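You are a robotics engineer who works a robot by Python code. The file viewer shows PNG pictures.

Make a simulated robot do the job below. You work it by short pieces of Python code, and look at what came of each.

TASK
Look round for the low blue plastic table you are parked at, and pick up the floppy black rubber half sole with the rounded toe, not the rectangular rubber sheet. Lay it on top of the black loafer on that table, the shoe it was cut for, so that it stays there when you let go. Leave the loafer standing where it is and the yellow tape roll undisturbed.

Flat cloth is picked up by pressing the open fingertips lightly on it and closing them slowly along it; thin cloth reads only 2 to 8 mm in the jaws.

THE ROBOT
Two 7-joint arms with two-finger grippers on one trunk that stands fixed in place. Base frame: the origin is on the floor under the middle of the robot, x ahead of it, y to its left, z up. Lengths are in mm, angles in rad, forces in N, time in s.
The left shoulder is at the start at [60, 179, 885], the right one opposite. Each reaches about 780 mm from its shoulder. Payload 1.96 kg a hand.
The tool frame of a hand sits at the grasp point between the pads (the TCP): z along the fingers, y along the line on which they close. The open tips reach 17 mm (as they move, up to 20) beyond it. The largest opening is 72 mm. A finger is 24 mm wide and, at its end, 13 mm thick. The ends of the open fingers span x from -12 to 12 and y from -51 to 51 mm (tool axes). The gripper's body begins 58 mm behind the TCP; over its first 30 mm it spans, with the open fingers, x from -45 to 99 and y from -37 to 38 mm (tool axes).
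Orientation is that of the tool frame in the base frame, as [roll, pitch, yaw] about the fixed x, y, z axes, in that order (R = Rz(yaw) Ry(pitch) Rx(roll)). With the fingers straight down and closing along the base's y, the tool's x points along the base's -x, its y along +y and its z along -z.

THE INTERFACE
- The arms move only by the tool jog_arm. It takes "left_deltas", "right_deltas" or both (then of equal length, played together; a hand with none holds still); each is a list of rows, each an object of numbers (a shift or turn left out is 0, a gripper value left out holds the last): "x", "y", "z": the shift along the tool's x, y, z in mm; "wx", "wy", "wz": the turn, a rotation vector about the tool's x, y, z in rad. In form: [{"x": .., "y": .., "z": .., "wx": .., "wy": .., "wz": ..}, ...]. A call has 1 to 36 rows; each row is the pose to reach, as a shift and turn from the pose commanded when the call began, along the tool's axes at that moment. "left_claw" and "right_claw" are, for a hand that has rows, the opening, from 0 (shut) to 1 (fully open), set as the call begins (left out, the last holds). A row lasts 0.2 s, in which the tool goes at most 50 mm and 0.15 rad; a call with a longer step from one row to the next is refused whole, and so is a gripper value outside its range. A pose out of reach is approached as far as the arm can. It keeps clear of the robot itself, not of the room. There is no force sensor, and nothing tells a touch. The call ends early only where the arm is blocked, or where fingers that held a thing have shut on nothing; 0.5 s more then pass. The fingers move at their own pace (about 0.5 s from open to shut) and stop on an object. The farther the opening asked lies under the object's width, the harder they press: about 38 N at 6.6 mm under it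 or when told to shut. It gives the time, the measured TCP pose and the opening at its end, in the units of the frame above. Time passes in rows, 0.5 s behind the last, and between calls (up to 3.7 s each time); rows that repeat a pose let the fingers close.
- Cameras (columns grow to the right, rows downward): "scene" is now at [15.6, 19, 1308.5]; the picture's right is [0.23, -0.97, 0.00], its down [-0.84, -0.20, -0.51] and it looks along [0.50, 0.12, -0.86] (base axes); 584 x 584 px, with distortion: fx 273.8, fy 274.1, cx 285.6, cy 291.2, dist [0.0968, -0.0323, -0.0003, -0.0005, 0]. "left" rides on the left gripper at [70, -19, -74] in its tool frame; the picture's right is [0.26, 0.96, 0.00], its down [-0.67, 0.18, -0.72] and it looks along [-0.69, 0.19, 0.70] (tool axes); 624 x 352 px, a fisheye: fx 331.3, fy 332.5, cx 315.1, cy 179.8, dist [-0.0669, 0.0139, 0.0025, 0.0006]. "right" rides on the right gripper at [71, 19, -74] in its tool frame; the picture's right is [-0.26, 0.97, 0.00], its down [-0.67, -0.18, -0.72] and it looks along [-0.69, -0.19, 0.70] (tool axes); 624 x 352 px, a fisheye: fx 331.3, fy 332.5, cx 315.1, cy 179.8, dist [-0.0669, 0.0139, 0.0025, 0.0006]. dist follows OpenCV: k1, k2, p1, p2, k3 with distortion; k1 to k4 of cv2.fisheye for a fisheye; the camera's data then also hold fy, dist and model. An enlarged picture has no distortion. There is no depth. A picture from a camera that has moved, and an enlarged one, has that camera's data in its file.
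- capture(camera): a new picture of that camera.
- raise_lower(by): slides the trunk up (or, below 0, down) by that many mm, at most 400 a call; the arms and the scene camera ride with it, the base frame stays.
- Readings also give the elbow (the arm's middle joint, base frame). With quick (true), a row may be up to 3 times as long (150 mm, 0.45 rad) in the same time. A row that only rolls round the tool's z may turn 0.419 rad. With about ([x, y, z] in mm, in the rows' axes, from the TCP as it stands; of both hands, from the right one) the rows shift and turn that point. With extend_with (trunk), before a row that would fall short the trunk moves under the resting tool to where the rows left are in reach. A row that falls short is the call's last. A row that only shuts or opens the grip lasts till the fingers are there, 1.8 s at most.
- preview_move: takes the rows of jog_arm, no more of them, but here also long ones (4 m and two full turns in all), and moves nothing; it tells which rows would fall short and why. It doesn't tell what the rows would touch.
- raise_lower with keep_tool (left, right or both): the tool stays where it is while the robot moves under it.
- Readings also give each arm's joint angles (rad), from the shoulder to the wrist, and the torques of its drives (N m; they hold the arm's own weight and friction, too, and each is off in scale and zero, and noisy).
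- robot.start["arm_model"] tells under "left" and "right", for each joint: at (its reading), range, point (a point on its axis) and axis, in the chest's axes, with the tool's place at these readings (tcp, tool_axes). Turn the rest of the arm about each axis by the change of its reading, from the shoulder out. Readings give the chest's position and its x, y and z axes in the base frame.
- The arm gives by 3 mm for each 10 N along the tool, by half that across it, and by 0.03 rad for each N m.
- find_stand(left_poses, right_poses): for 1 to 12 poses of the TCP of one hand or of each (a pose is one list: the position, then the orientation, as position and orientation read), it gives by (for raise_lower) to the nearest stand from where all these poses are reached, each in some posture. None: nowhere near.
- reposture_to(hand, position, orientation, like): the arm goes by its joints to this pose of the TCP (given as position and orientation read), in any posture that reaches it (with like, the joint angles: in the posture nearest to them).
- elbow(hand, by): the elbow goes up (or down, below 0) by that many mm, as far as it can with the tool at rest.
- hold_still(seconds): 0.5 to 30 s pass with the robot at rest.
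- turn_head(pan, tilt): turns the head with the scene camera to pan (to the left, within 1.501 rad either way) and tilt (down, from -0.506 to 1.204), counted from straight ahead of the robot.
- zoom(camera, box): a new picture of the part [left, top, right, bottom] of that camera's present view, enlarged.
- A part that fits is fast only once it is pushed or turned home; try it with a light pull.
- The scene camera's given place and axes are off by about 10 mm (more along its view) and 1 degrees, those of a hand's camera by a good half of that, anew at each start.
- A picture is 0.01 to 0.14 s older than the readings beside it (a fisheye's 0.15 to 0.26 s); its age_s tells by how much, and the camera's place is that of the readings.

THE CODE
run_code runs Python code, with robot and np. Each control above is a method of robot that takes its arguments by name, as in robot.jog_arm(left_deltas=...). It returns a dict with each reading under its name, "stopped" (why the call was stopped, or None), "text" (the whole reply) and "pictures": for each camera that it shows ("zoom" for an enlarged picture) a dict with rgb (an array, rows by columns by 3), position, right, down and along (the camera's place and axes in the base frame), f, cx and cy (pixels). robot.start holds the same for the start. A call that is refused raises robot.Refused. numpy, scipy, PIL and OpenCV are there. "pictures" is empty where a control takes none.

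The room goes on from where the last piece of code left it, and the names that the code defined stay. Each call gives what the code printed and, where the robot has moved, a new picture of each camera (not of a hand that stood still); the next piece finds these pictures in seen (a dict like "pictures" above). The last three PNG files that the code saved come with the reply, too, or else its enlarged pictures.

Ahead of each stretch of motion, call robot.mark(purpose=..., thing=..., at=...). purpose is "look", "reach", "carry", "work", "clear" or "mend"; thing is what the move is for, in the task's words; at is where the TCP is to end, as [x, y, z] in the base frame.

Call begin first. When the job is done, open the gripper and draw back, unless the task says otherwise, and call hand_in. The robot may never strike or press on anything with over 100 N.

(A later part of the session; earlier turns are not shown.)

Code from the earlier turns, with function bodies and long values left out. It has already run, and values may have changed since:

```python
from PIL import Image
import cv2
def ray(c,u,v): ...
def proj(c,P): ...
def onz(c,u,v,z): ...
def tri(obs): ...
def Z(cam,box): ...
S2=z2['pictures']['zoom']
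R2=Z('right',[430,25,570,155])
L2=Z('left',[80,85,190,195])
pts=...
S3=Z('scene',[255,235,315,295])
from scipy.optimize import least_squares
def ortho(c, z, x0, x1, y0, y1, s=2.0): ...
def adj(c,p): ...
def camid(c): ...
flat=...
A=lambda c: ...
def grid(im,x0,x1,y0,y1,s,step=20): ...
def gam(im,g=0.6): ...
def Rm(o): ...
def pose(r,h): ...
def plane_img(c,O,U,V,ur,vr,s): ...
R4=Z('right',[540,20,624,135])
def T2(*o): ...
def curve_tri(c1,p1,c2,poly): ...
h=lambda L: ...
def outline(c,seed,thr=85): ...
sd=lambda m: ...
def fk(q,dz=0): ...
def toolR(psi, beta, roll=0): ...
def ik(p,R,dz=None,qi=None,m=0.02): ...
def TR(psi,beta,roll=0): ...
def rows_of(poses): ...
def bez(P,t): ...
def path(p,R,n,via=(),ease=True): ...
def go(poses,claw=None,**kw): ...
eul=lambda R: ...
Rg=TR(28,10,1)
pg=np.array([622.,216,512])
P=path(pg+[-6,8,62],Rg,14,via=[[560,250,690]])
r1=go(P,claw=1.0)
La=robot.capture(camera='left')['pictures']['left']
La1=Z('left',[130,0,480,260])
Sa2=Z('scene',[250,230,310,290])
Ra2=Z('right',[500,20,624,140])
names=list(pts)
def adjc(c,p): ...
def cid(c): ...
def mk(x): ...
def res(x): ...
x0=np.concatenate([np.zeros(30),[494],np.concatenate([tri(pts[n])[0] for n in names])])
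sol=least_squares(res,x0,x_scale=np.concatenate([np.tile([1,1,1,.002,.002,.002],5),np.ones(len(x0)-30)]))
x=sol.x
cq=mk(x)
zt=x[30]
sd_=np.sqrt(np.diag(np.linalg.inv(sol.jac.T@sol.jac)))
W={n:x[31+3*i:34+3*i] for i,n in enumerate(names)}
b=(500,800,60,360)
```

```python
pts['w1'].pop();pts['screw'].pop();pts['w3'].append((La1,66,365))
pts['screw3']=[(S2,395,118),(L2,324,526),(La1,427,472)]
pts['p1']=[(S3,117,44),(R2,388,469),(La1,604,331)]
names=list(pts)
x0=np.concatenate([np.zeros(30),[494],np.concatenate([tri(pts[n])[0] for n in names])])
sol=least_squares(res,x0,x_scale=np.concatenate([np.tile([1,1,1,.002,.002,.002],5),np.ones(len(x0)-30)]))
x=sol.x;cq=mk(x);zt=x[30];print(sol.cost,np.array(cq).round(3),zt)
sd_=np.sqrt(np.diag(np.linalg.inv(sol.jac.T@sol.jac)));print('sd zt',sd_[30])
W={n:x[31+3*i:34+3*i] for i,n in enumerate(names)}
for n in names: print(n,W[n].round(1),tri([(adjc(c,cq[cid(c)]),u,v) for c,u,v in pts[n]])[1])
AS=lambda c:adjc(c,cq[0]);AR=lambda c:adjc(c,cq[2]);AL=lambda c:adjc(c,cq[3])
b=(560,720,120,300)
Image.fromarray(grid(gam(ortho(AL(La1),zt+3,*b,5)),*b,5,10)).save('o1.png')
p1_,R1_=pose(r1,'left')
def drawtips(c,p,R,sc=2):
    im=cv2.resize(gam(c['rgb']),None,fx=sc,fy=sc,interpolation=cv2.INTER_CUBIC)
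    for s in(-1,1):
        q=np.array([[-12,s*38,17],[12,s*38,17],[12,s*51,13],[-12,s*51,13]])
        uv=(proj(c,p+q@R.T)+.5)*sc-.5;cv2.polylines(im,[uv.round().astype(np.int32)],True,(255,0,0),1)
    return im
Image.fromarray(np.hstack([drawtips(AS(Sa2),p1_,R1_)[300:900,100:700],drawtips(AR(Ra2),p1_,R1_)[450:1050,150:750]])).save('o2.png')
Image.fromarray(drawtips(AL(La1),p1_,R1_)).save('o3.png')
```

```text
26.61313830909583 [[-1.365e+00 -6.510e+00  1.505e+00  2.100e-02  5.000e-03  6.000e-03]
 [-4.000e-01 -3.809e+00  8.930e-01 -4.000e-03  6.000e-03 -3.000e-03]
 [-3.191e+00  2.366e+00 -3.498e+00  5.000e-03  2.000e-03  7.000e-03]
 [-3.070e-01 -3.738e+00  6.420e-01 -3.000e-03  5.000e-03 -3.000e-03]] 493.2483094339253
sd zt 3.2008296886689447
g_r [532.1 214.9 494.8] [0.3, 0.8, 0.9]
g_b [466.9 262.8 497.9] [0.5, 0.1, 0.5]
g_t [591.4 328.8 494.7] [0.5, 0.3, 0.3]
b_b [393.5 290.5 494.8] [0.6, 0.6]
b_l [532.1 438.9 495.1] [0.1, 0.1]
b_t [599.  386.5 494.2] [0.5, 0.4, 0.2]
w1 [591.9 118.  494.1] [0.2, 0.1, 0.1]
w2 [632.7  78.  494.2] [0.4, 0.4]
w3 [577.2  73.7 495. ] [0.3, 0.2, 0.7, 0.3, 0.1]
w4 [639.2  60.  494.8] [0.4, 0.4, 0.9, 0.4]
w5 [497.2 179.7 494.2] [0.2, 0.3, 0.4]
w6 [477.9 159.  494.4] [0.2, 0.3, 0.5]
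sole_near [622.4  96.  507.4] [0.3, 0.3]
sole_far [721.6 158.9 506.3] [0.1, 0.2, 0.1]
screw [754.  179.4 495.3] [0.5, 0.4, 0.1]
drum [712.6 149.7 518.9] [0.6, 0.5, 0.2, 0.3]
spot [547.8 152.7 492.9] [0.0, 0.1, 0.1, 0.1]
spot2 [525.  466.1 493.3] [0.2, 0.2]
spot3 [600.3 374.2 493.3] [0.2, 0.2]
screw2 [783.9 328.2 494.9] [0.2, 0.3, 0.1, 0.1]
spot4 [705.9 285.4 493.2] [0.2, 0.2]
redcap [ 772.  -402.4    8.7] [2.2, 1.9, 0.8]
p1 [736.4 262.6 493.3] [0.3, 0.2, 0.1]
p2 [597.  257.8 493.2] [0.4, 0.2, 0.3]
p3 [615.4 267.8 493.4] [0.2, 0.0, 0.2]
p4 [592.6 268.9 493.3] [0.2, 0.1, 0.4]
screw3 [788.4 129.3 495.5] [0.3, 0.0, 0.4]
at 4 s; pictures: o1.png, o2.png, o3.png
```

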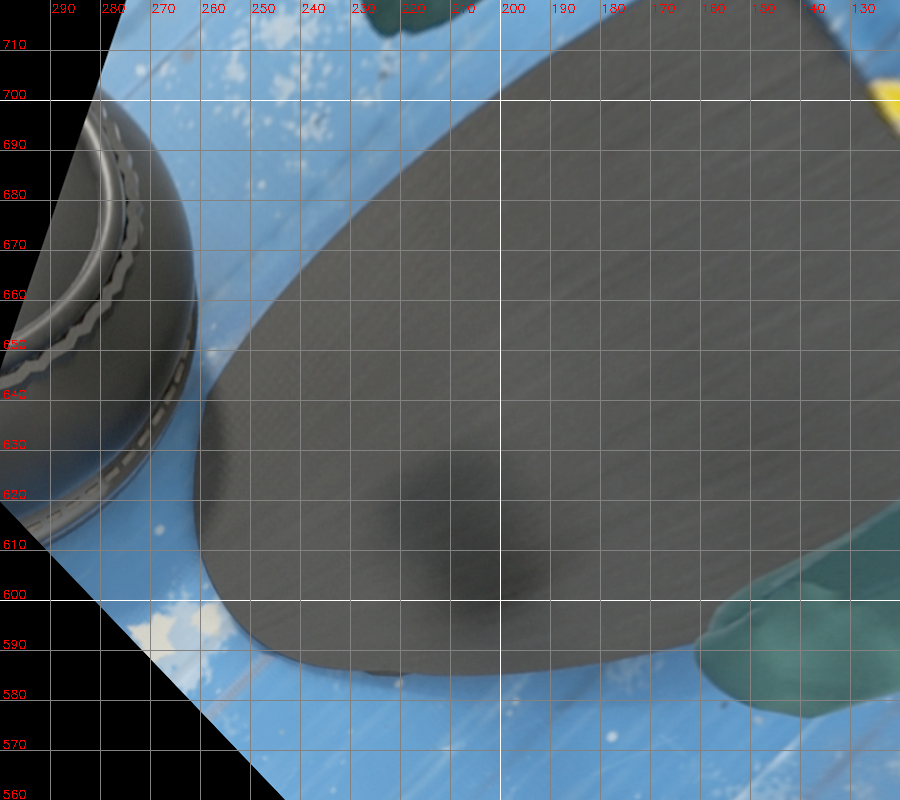

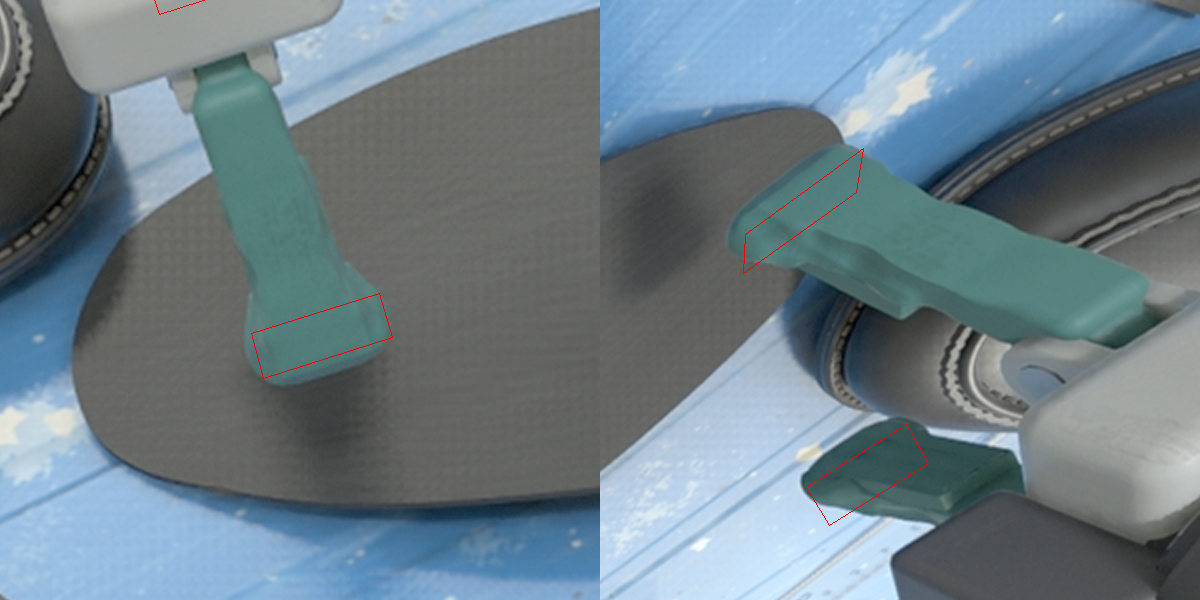

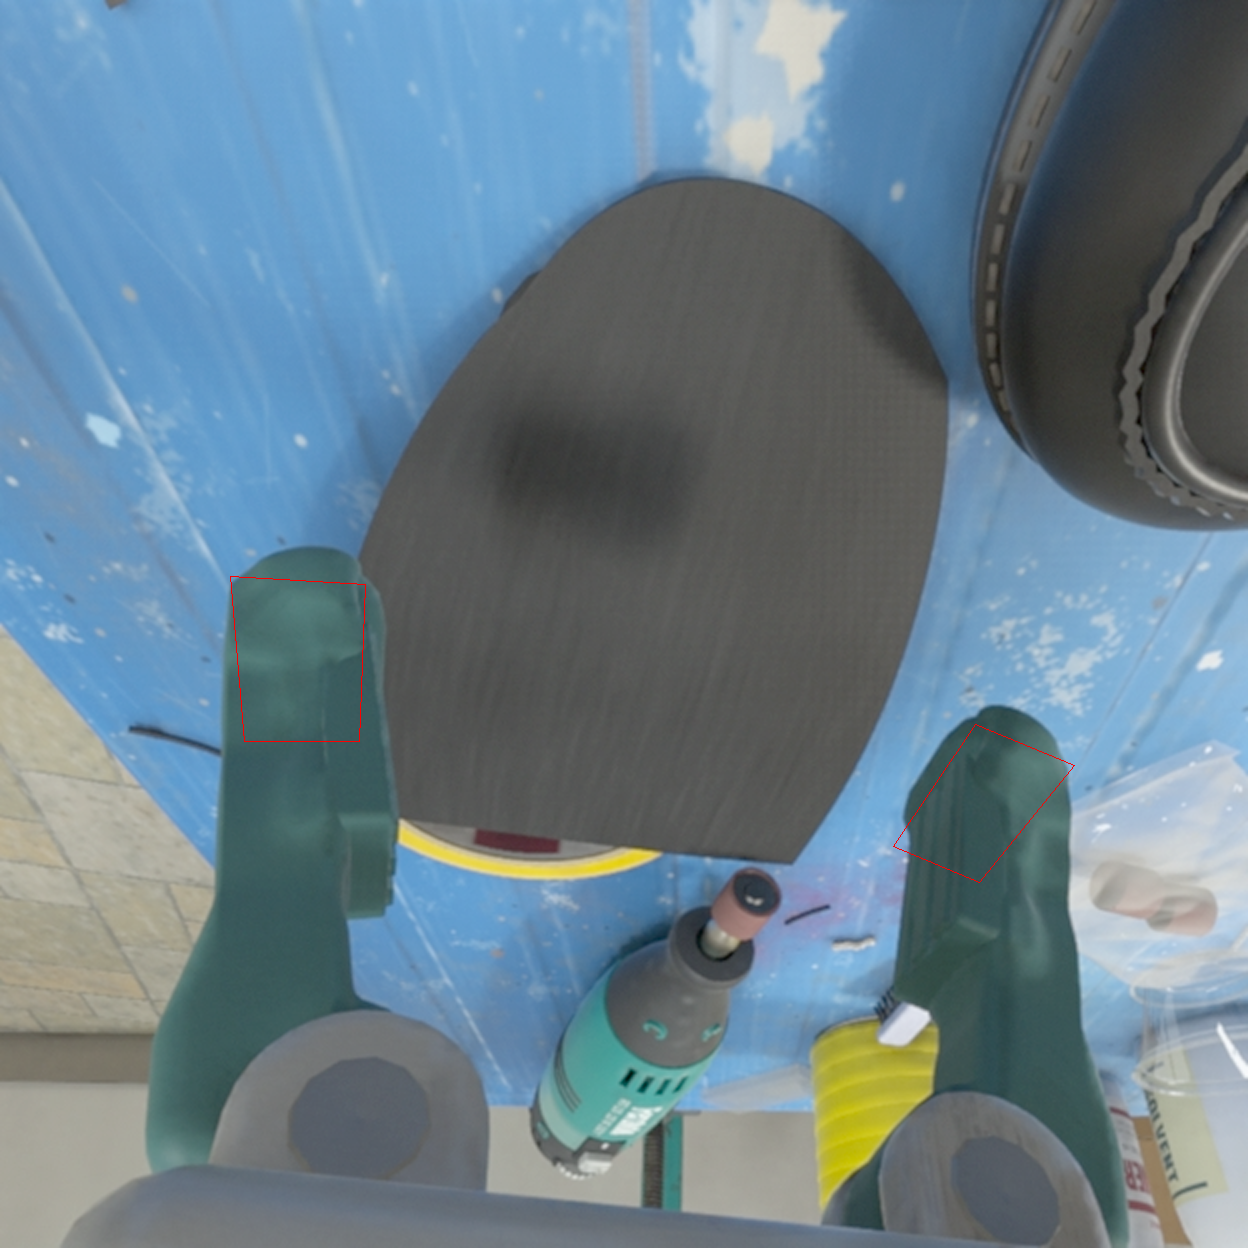

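```python
Rg=TR(25,9,0.7);pg=np.array([610,215,513.5])
robot.mark(purpose='reach',thing='black rubber half sole',at=[611,214,514])
P=path(pg,Rg,8,via=[pg+[-1,2,18]])
print(robot.preview_move(left_deltas=rows_of(P))['text'])
r2=go(P)
def look(lb=[130,0,500,260],sb=[235,215,325,305],rb=[450,10,600,150]):
    global Lc,Sc,Rc
    Lc=Z('left',lb);Sc=Z('scene',sb);Rc=Z('right',rb)
    for n,c in(('l',Lc),('s',Sc),('r',Rc)): Image.fromarray(cv2.resize(gam(c['rgb']),None,fx=1.5,fy=1.5,interpolation=cv2.INTER_CUBIC)).save(n+'.png')
look()
```

```text
every row is in reach
t 5.9 stopped None pos [609.1 216.  519.8] err [-0.9  1.   6.3] rot err [-0.01   0.004 -0.003] w 71.9 
  q [0.237, 1.503, 0.3, 0.766, -0.209, 0.834, -1.22] tau [-1.38, -12.34, 0.92, -4.25, 0.06, -1.13, -0.02] chest [-0.1, 0.4, 884.6]
at 6 s; pictures: scene, left, l.png, s.png, r.png
```

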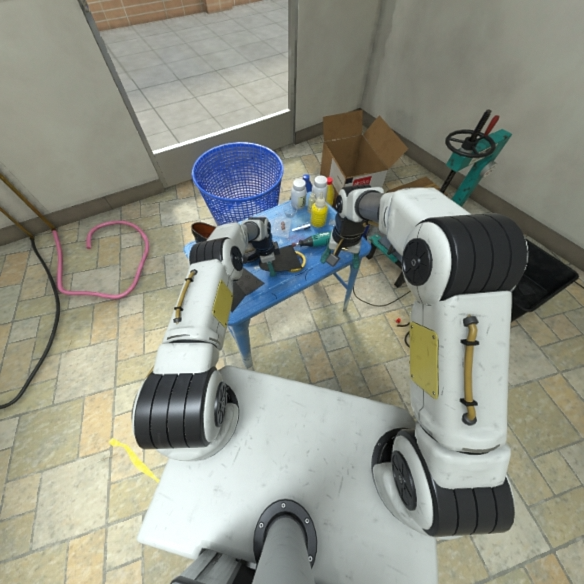

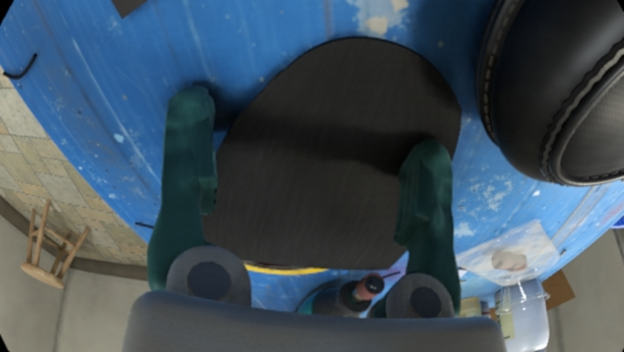

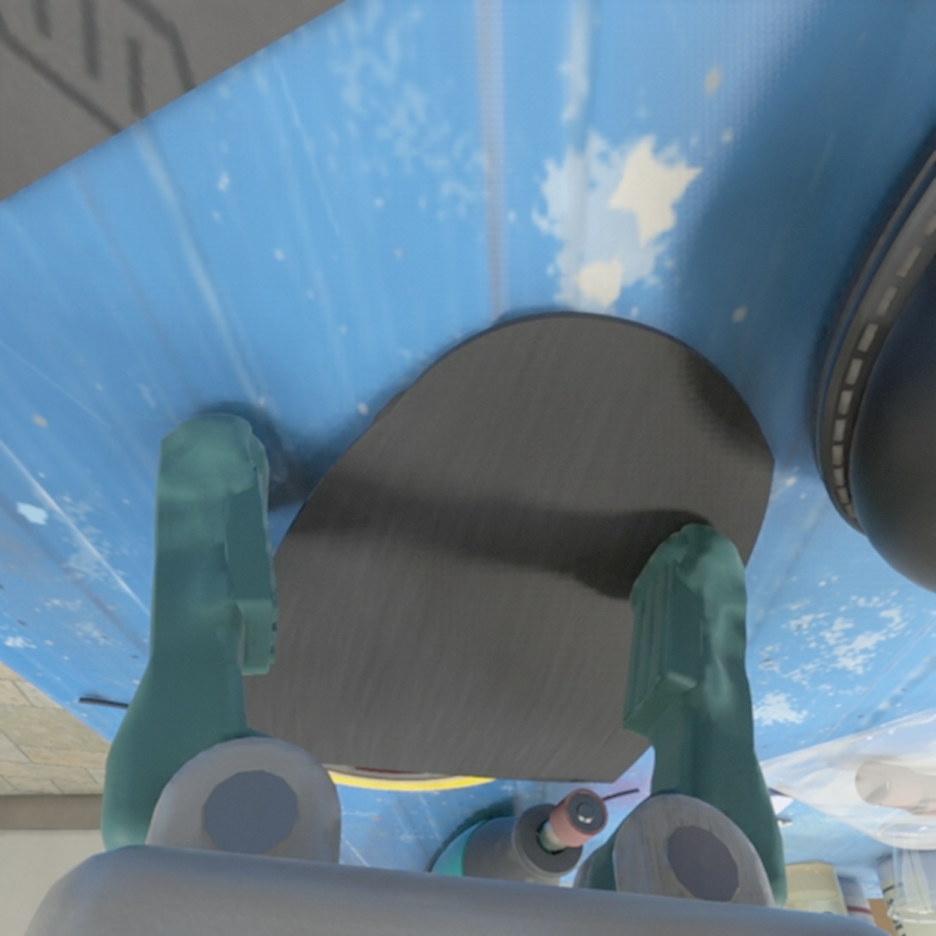

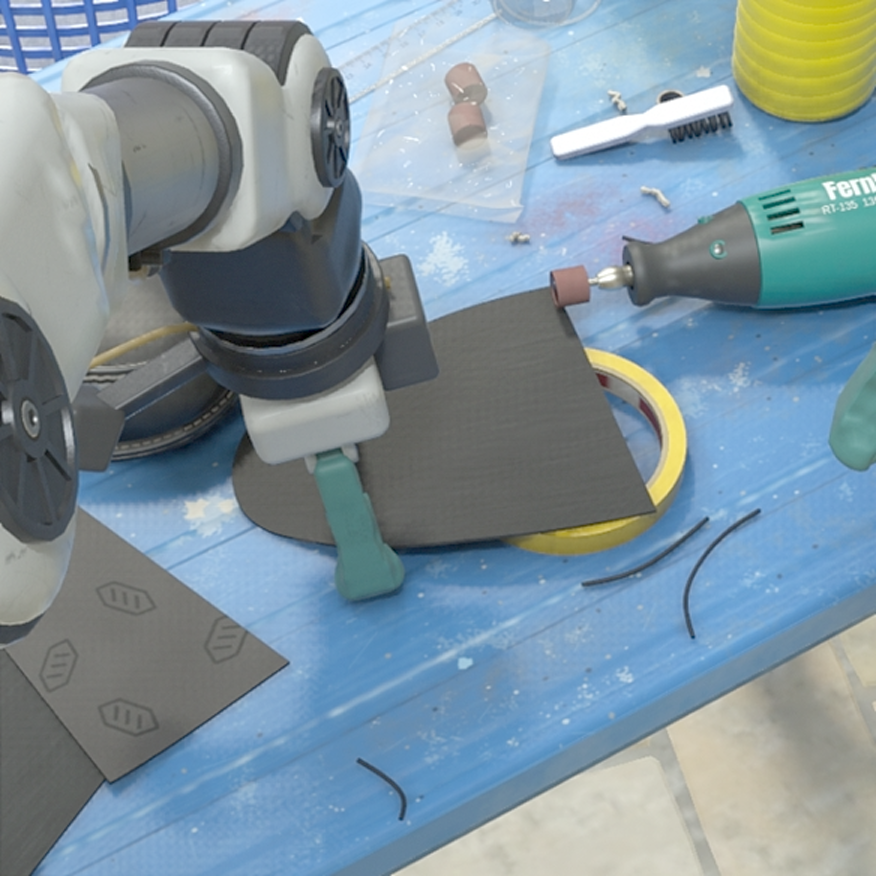

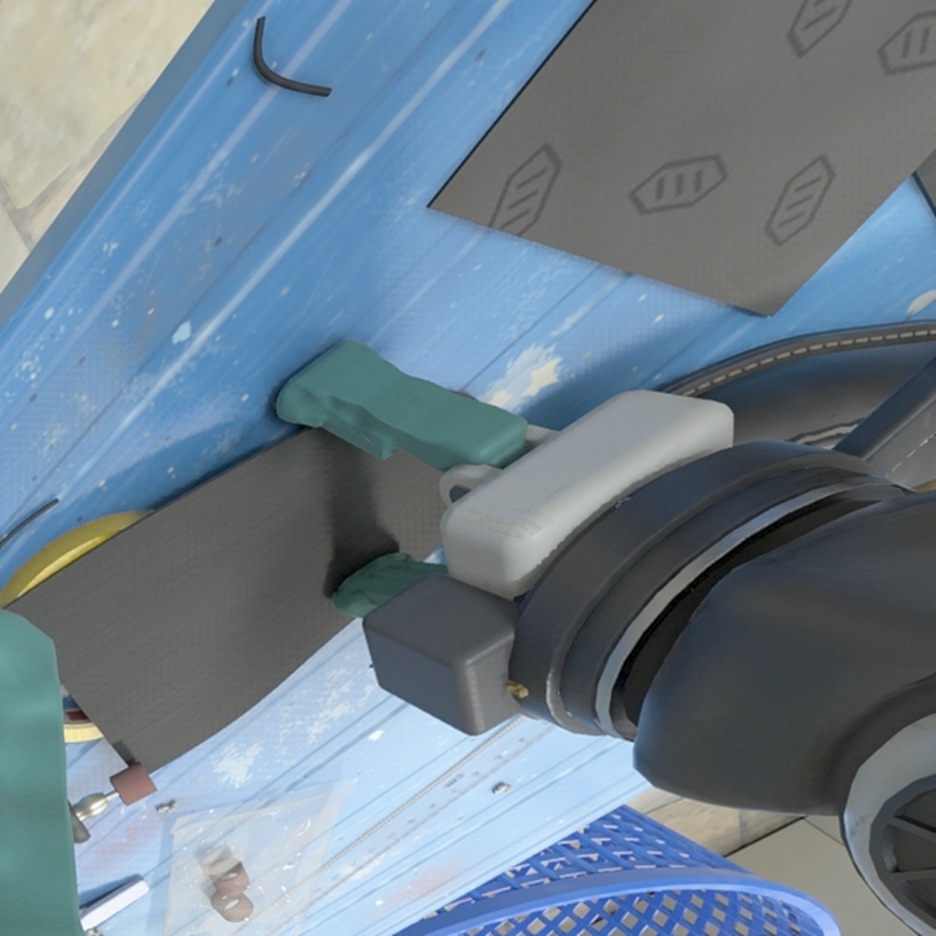

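```python
robot.mark(purpose='reach',thing='black rubber half sole',at=[610,215,521])
Rg2=TR(25,9,1.0)
r3=go(path(pg+[0,0,2.5],Rg2,1),claw=0.86)
r3=go(path(pg+[0,0,3.5],Rg2,1),claw=0.72)
look()
```

```text
t 6.8 stopped None pos [612.  214.5 520.9] err [ 2.  -0.5  4.9] rot err [-0.008  0.001 -0.001] w 61.0 
  q [0.241, 1.491, 0.302, 0.782, -0.209, 0.824, -1.22] tau [-1.36, -13.16, 1.45, -3.64, 0.2, -0.28, 0.04] chest [1.7, 0.1, 885.4]
t 7.2 stopped None pos [612.2 216.  519.9] err [2.2 1.  2.9] rot err [-0.008  0.003 -0.001] w 51.2 
  q [0.239, 1.491, 0.3, 0.777, -0.209, 0.831, -1.22] tau [-0.19, -12.77, 0.64, -3.7, 0.01, 0.4, 0.06] chest [1.8, 0.0, 885.4]
at 7 s; pictures: scene, left, l.png, s.png, r.png
```

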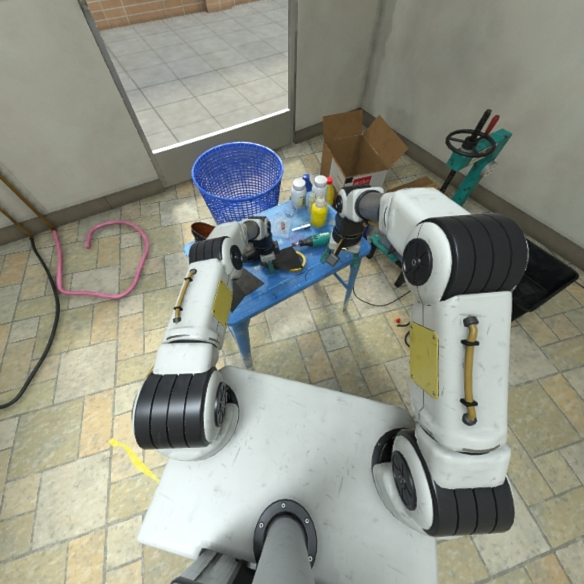

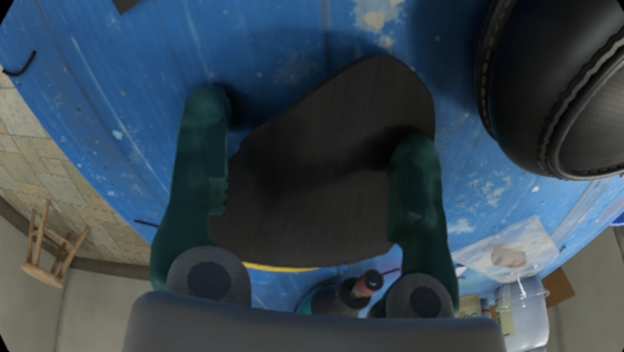

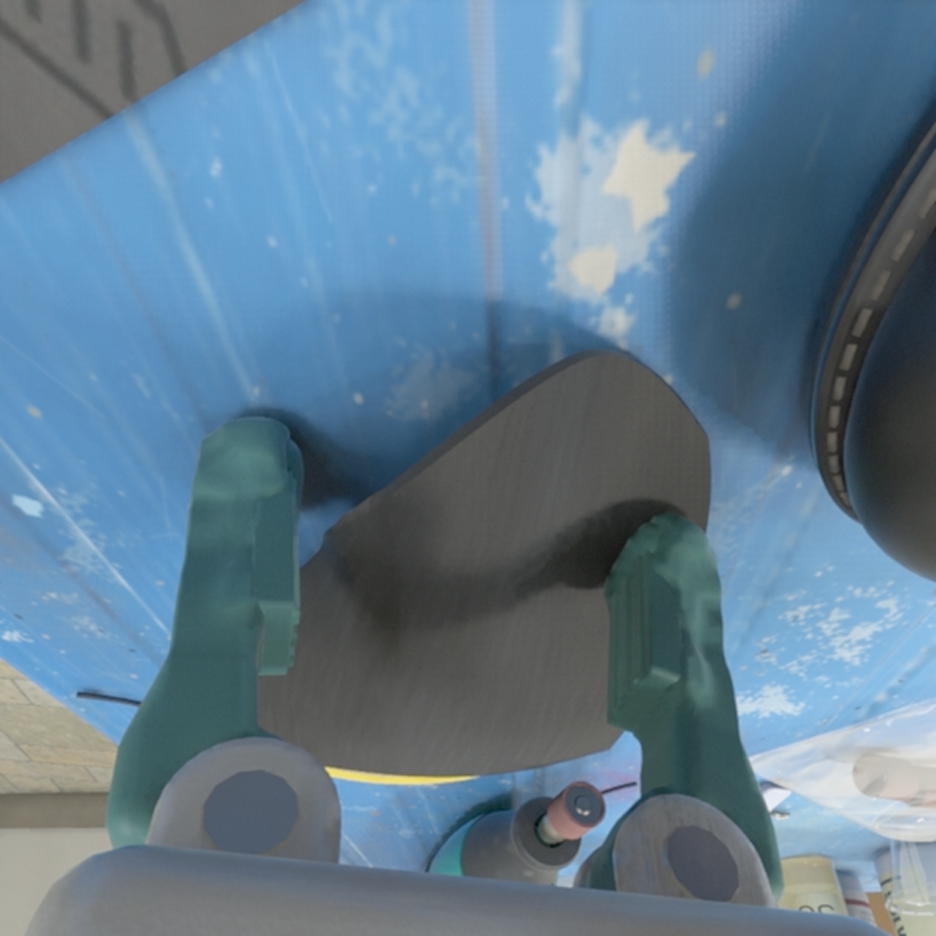

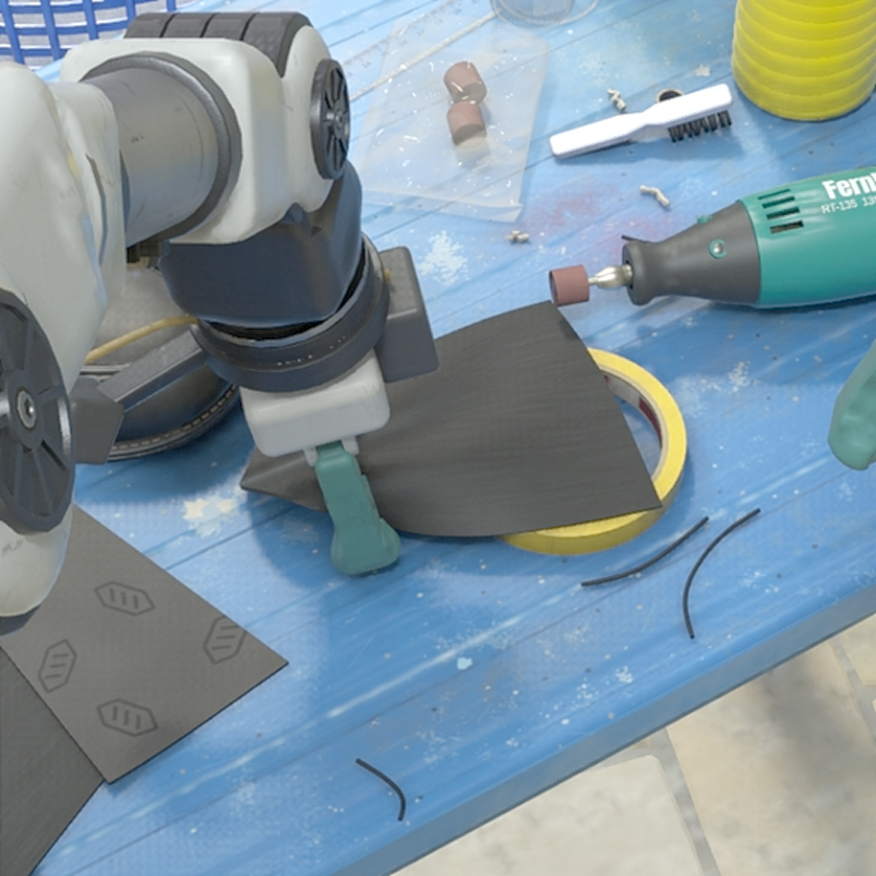

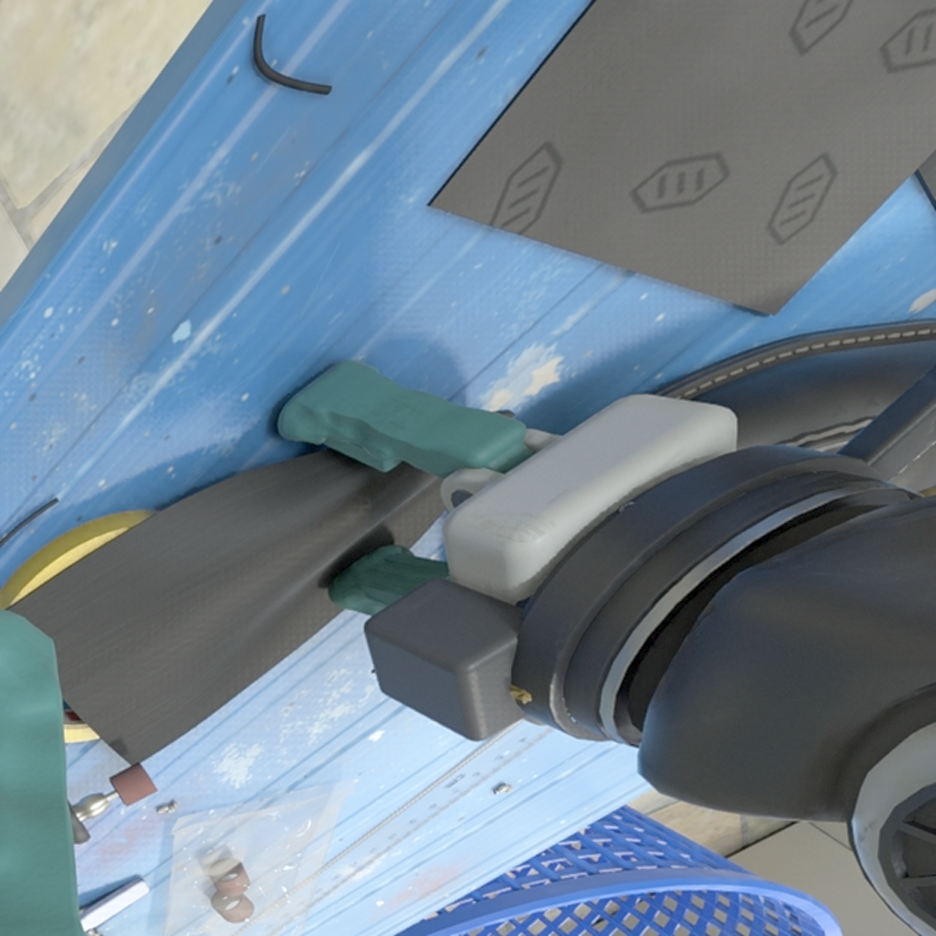

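```python
for cl,dz in ((0.58,4.0),(0.44,4.5),(0.30,5.0)):
    r4=go(path(pg+[0.5,0,dz],Rg2,1),claw=cl)
look()
```

```text
t 7.8 stopped None pos [612.6 215.  523.2] err [2.1 0.  5.7] rot err [-0.011  0.006 -0.   ] w 42.2 
  q [0.236, 1.491, 0.297, 0.775, -0.213, 0.827, -1.215] tau [-1.34, -12.66, 1.69, -3.15, 0.36, 0.6, 0.02] chest [1.9, 0.1, 885.4]
t 8.8 stopped None pos [612.9 214.4 521.4] err [ 2.4 -0.6  3.4] rot err [-0.014  0.003 -0.002] w 31.4 
  q [0.237, 1.487, 0.298, 0.782, -0.211, 0.819, -1.216] tau [-1.47, -13.36, 1.62, -3.57, 0.35, 0.7, -0.01] chest [2.0, 0.2, 885.4]
t 9.4 stopped None pos [612.1 214.2 521.4] err [ 1.6 -0.8  2.9] rot err [-0.014  0.003 -0.002] w 22.4 
  q [0.239, 1.478, 0.297, 0.798, -0.213, 0.812, -1.215] tau [0.27, -14.01, 1.22, -4.83, 0.09, 0.7, -0.03] chest [1.5, 0.4, 884.9]
at 9 s; pictures: scene, left, l.png, s.png, r.png
```

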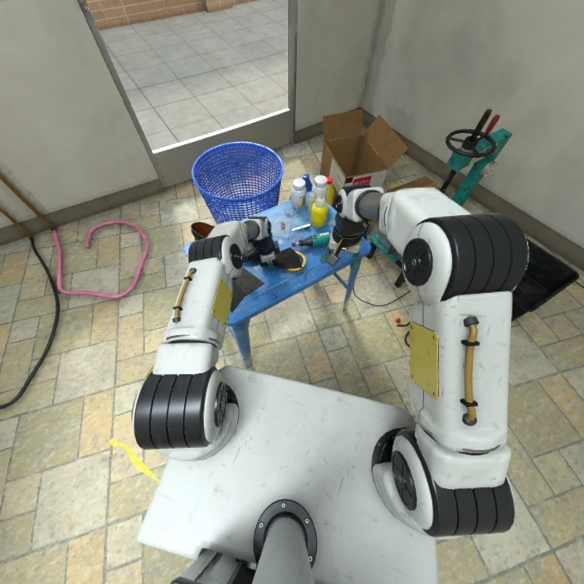

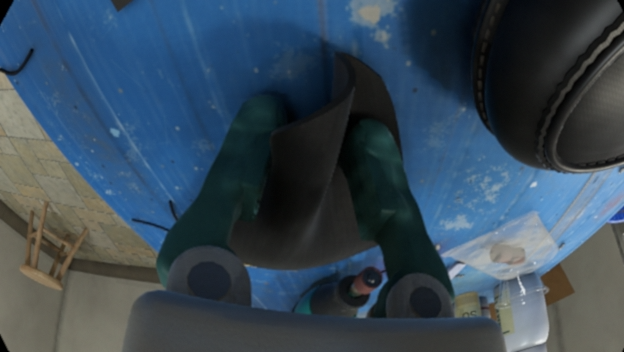

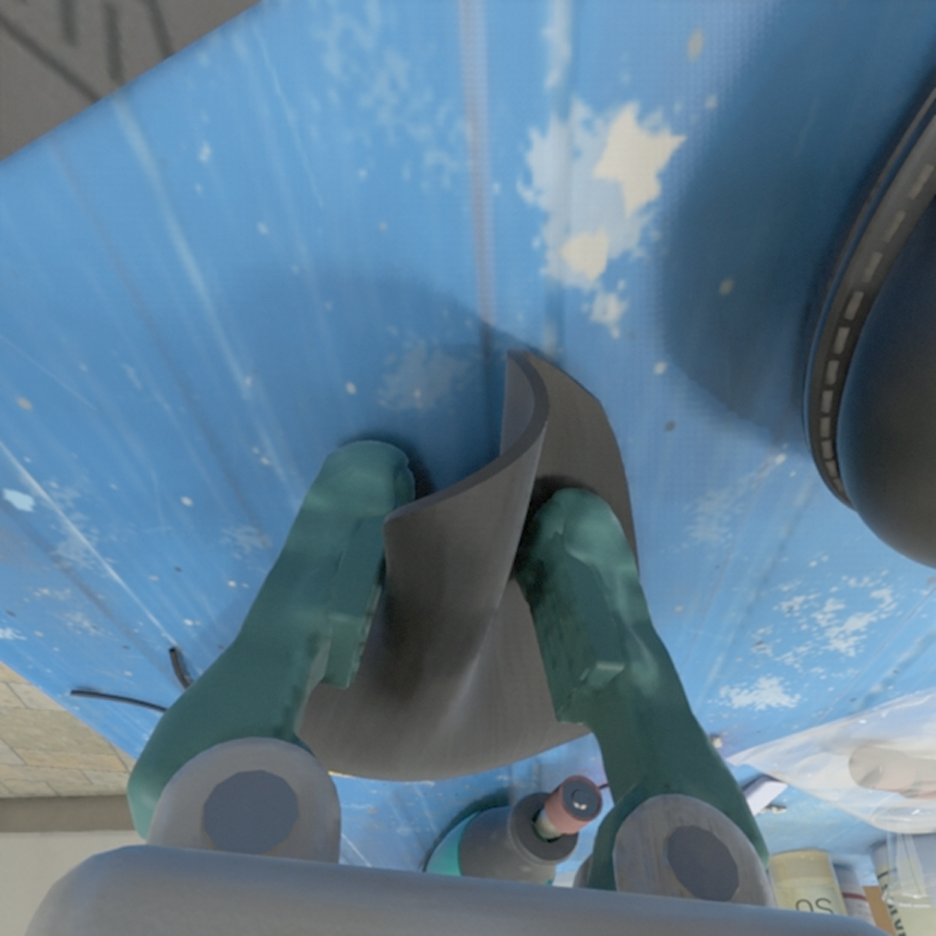

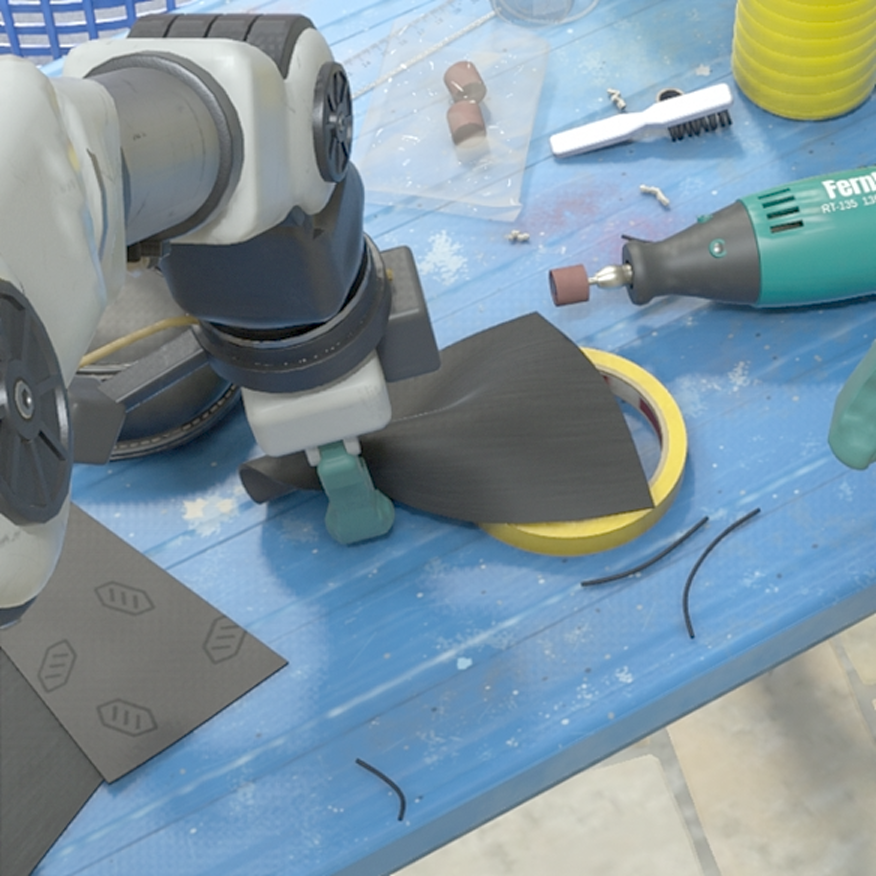

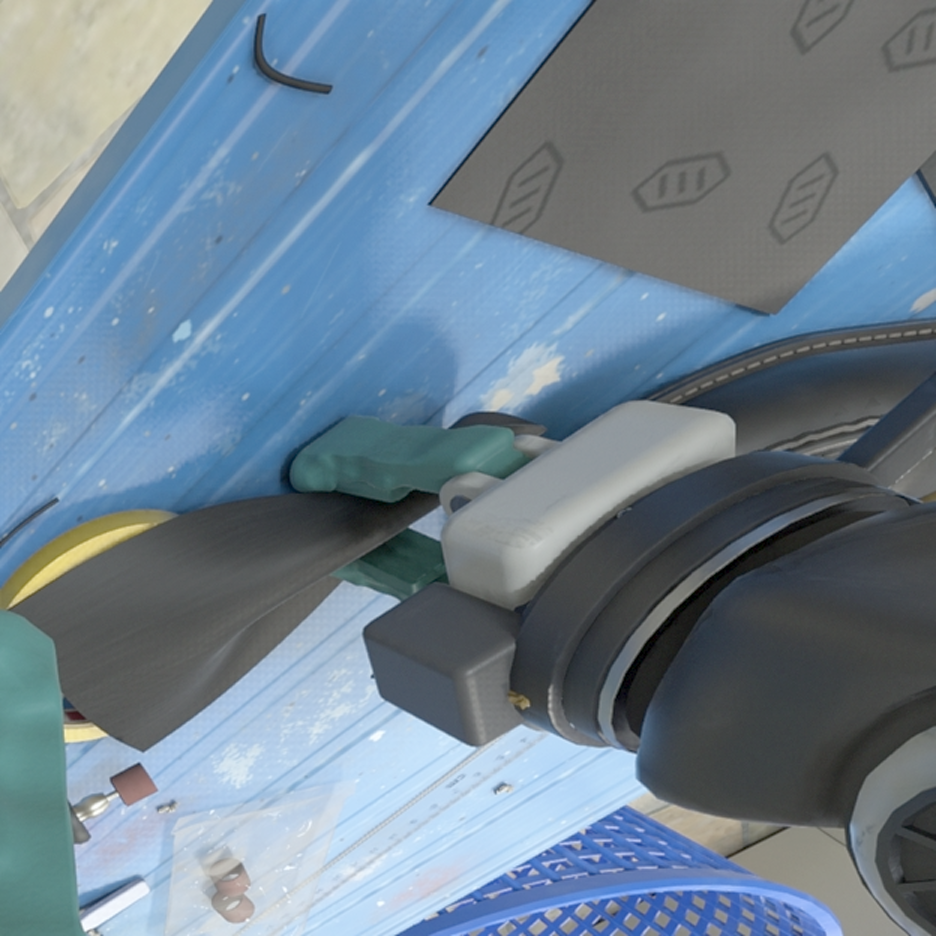

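```python
r5=go(path(pg+[0.5,0,5.0],Rg2,1),claw=0.17)
r5=go(path(pg+[0.5,0,5.5],Rg2,2),claw=0.0)
look()
```

```text
t 10.2 stopped None pos [611.6 214.5 521.2] err [ 1.1 -0.5  2.7] rot err [-0.009 -0.005 -0.002] w 12.6 
  q [0.246, 1.48, 0.304, 0.798, -0.208, 0.813, -1.223] tau [-0.52, -14.49, 1.36, -5.02, 0.11, 0.56, -0.01] chest [1.5, 0.5, 885.0]
t 15.6 stopped None pos [610.1 215.5 520.2] err [-0.4  0.5  1.2] rot err [-0.005 -0.004 -0.001] w 4.7 
  q [0.244, 1.485, 0.305, 0.791, -0.208, 0.822, -1.223] tau [-1.42, -16.28, 1.82, -5.7, 0.24, 0.18, 0.0] chest [1.5, 0.6, 885.0]
at 16 s; pictures: scene, left, l.png, s.png, r.png
```

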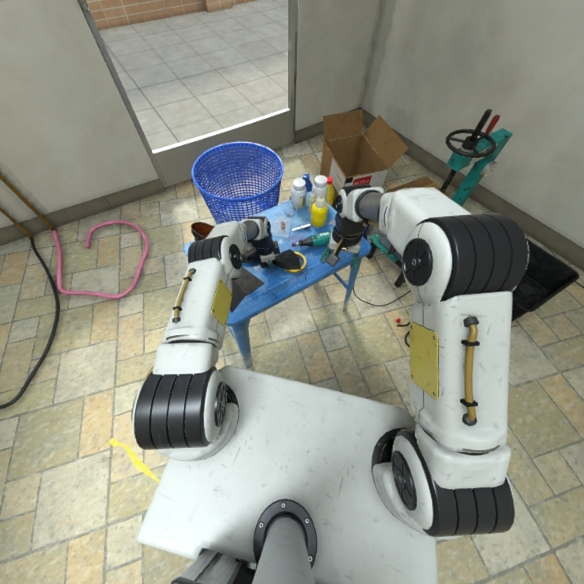

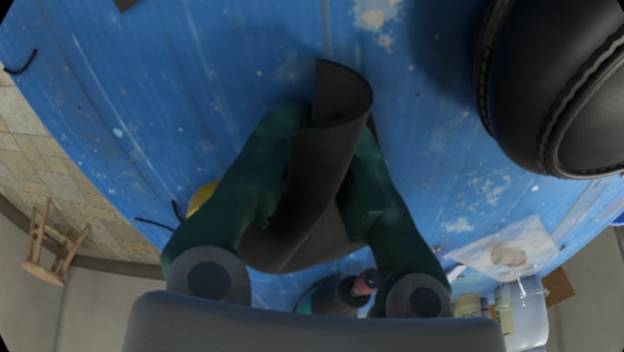

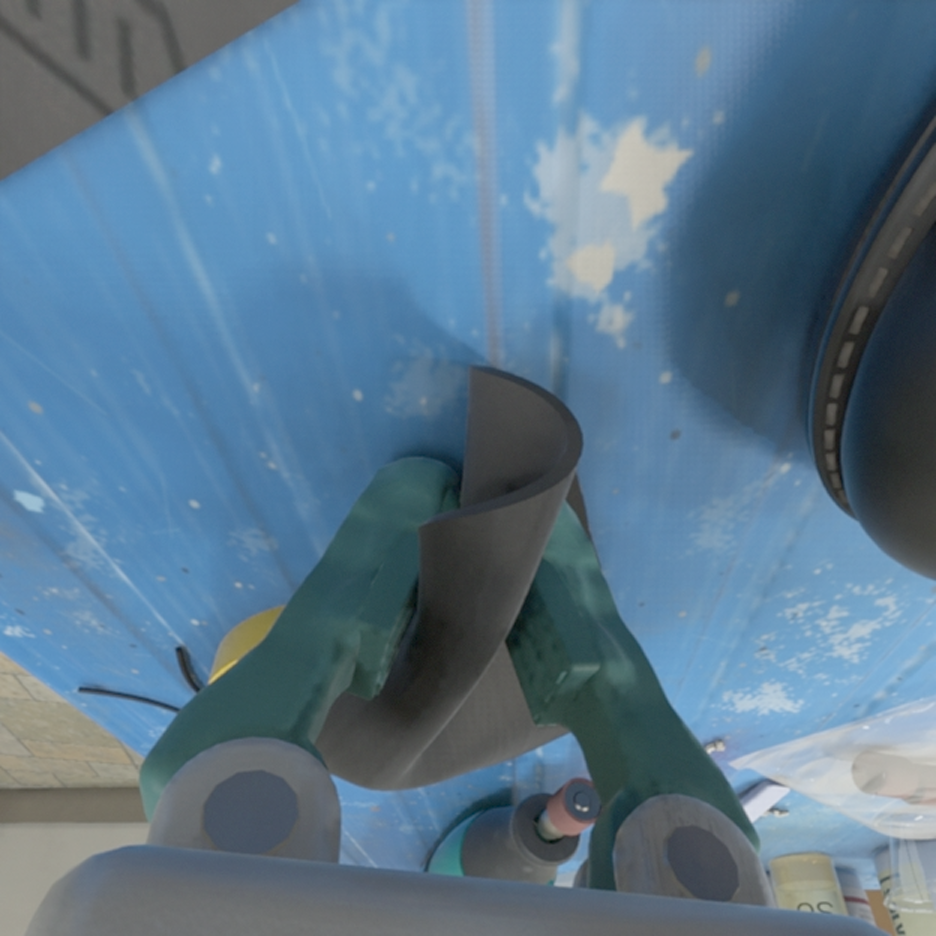

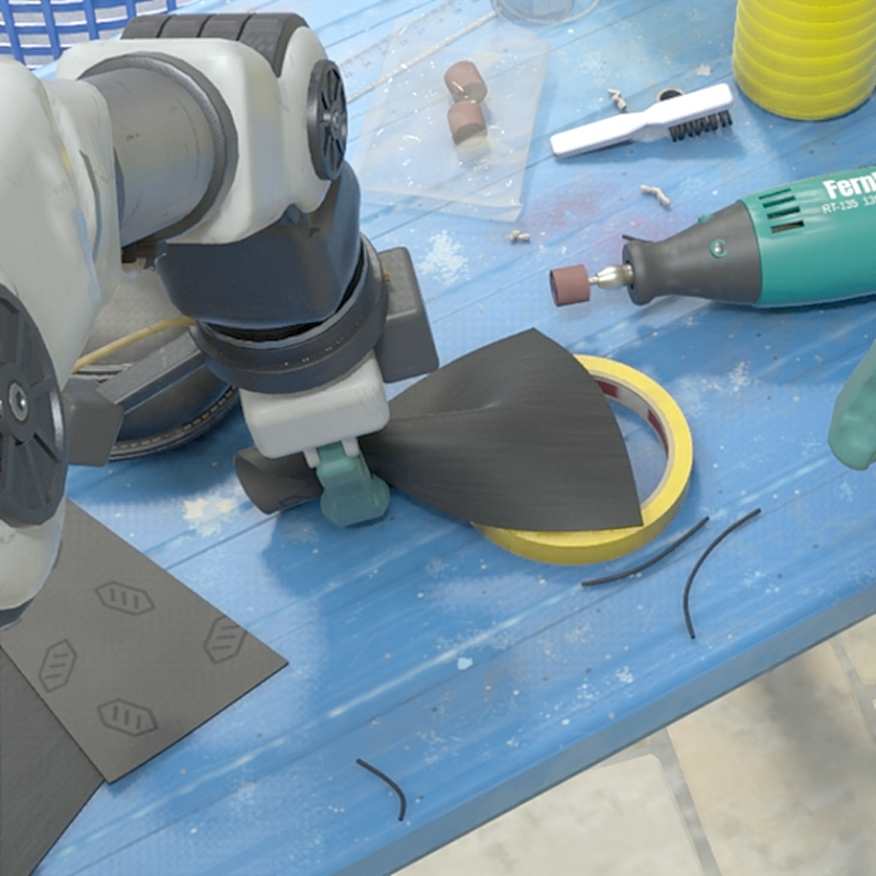

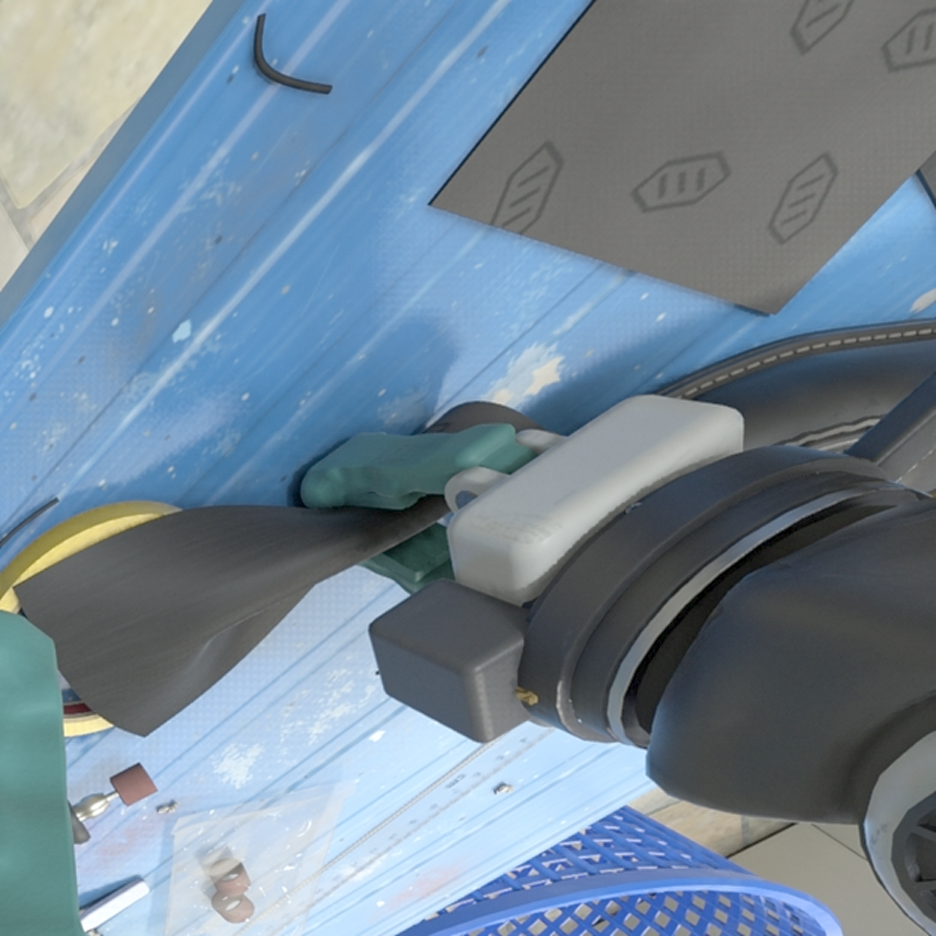

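```python
robot.mark(purpose='carry',thing='black rubber half sole',at=[645,375,595])
P=path(np.array([608,222,625.]),TR(25,24,0),9,via=[[610.5,215,580]])
print(robot.preview_move(left_deltas=rows_of(P))['text'])
r6=go(P)
look(sb=[215,185,335,305],rb=[440,20,624,240])
```

```text
every row is in reach
t 17.9 stopped None pos [607.4 221.5 626.2] err [-0.6 -0.5  1.2] rot err [-0.003  0.006 -0.001] w 1.2 
  q [0.492, 1.197, 0.504, 1.115, -0.079, 0.815, -1.389] tau [-0.7, -18.18, 3.71, -7.4, 0.46, -0.04, 0.02] chest [1.8, 0.8, 885.0]
at 18 s; pictures: scene, left, l.png, s.png, r.png
```

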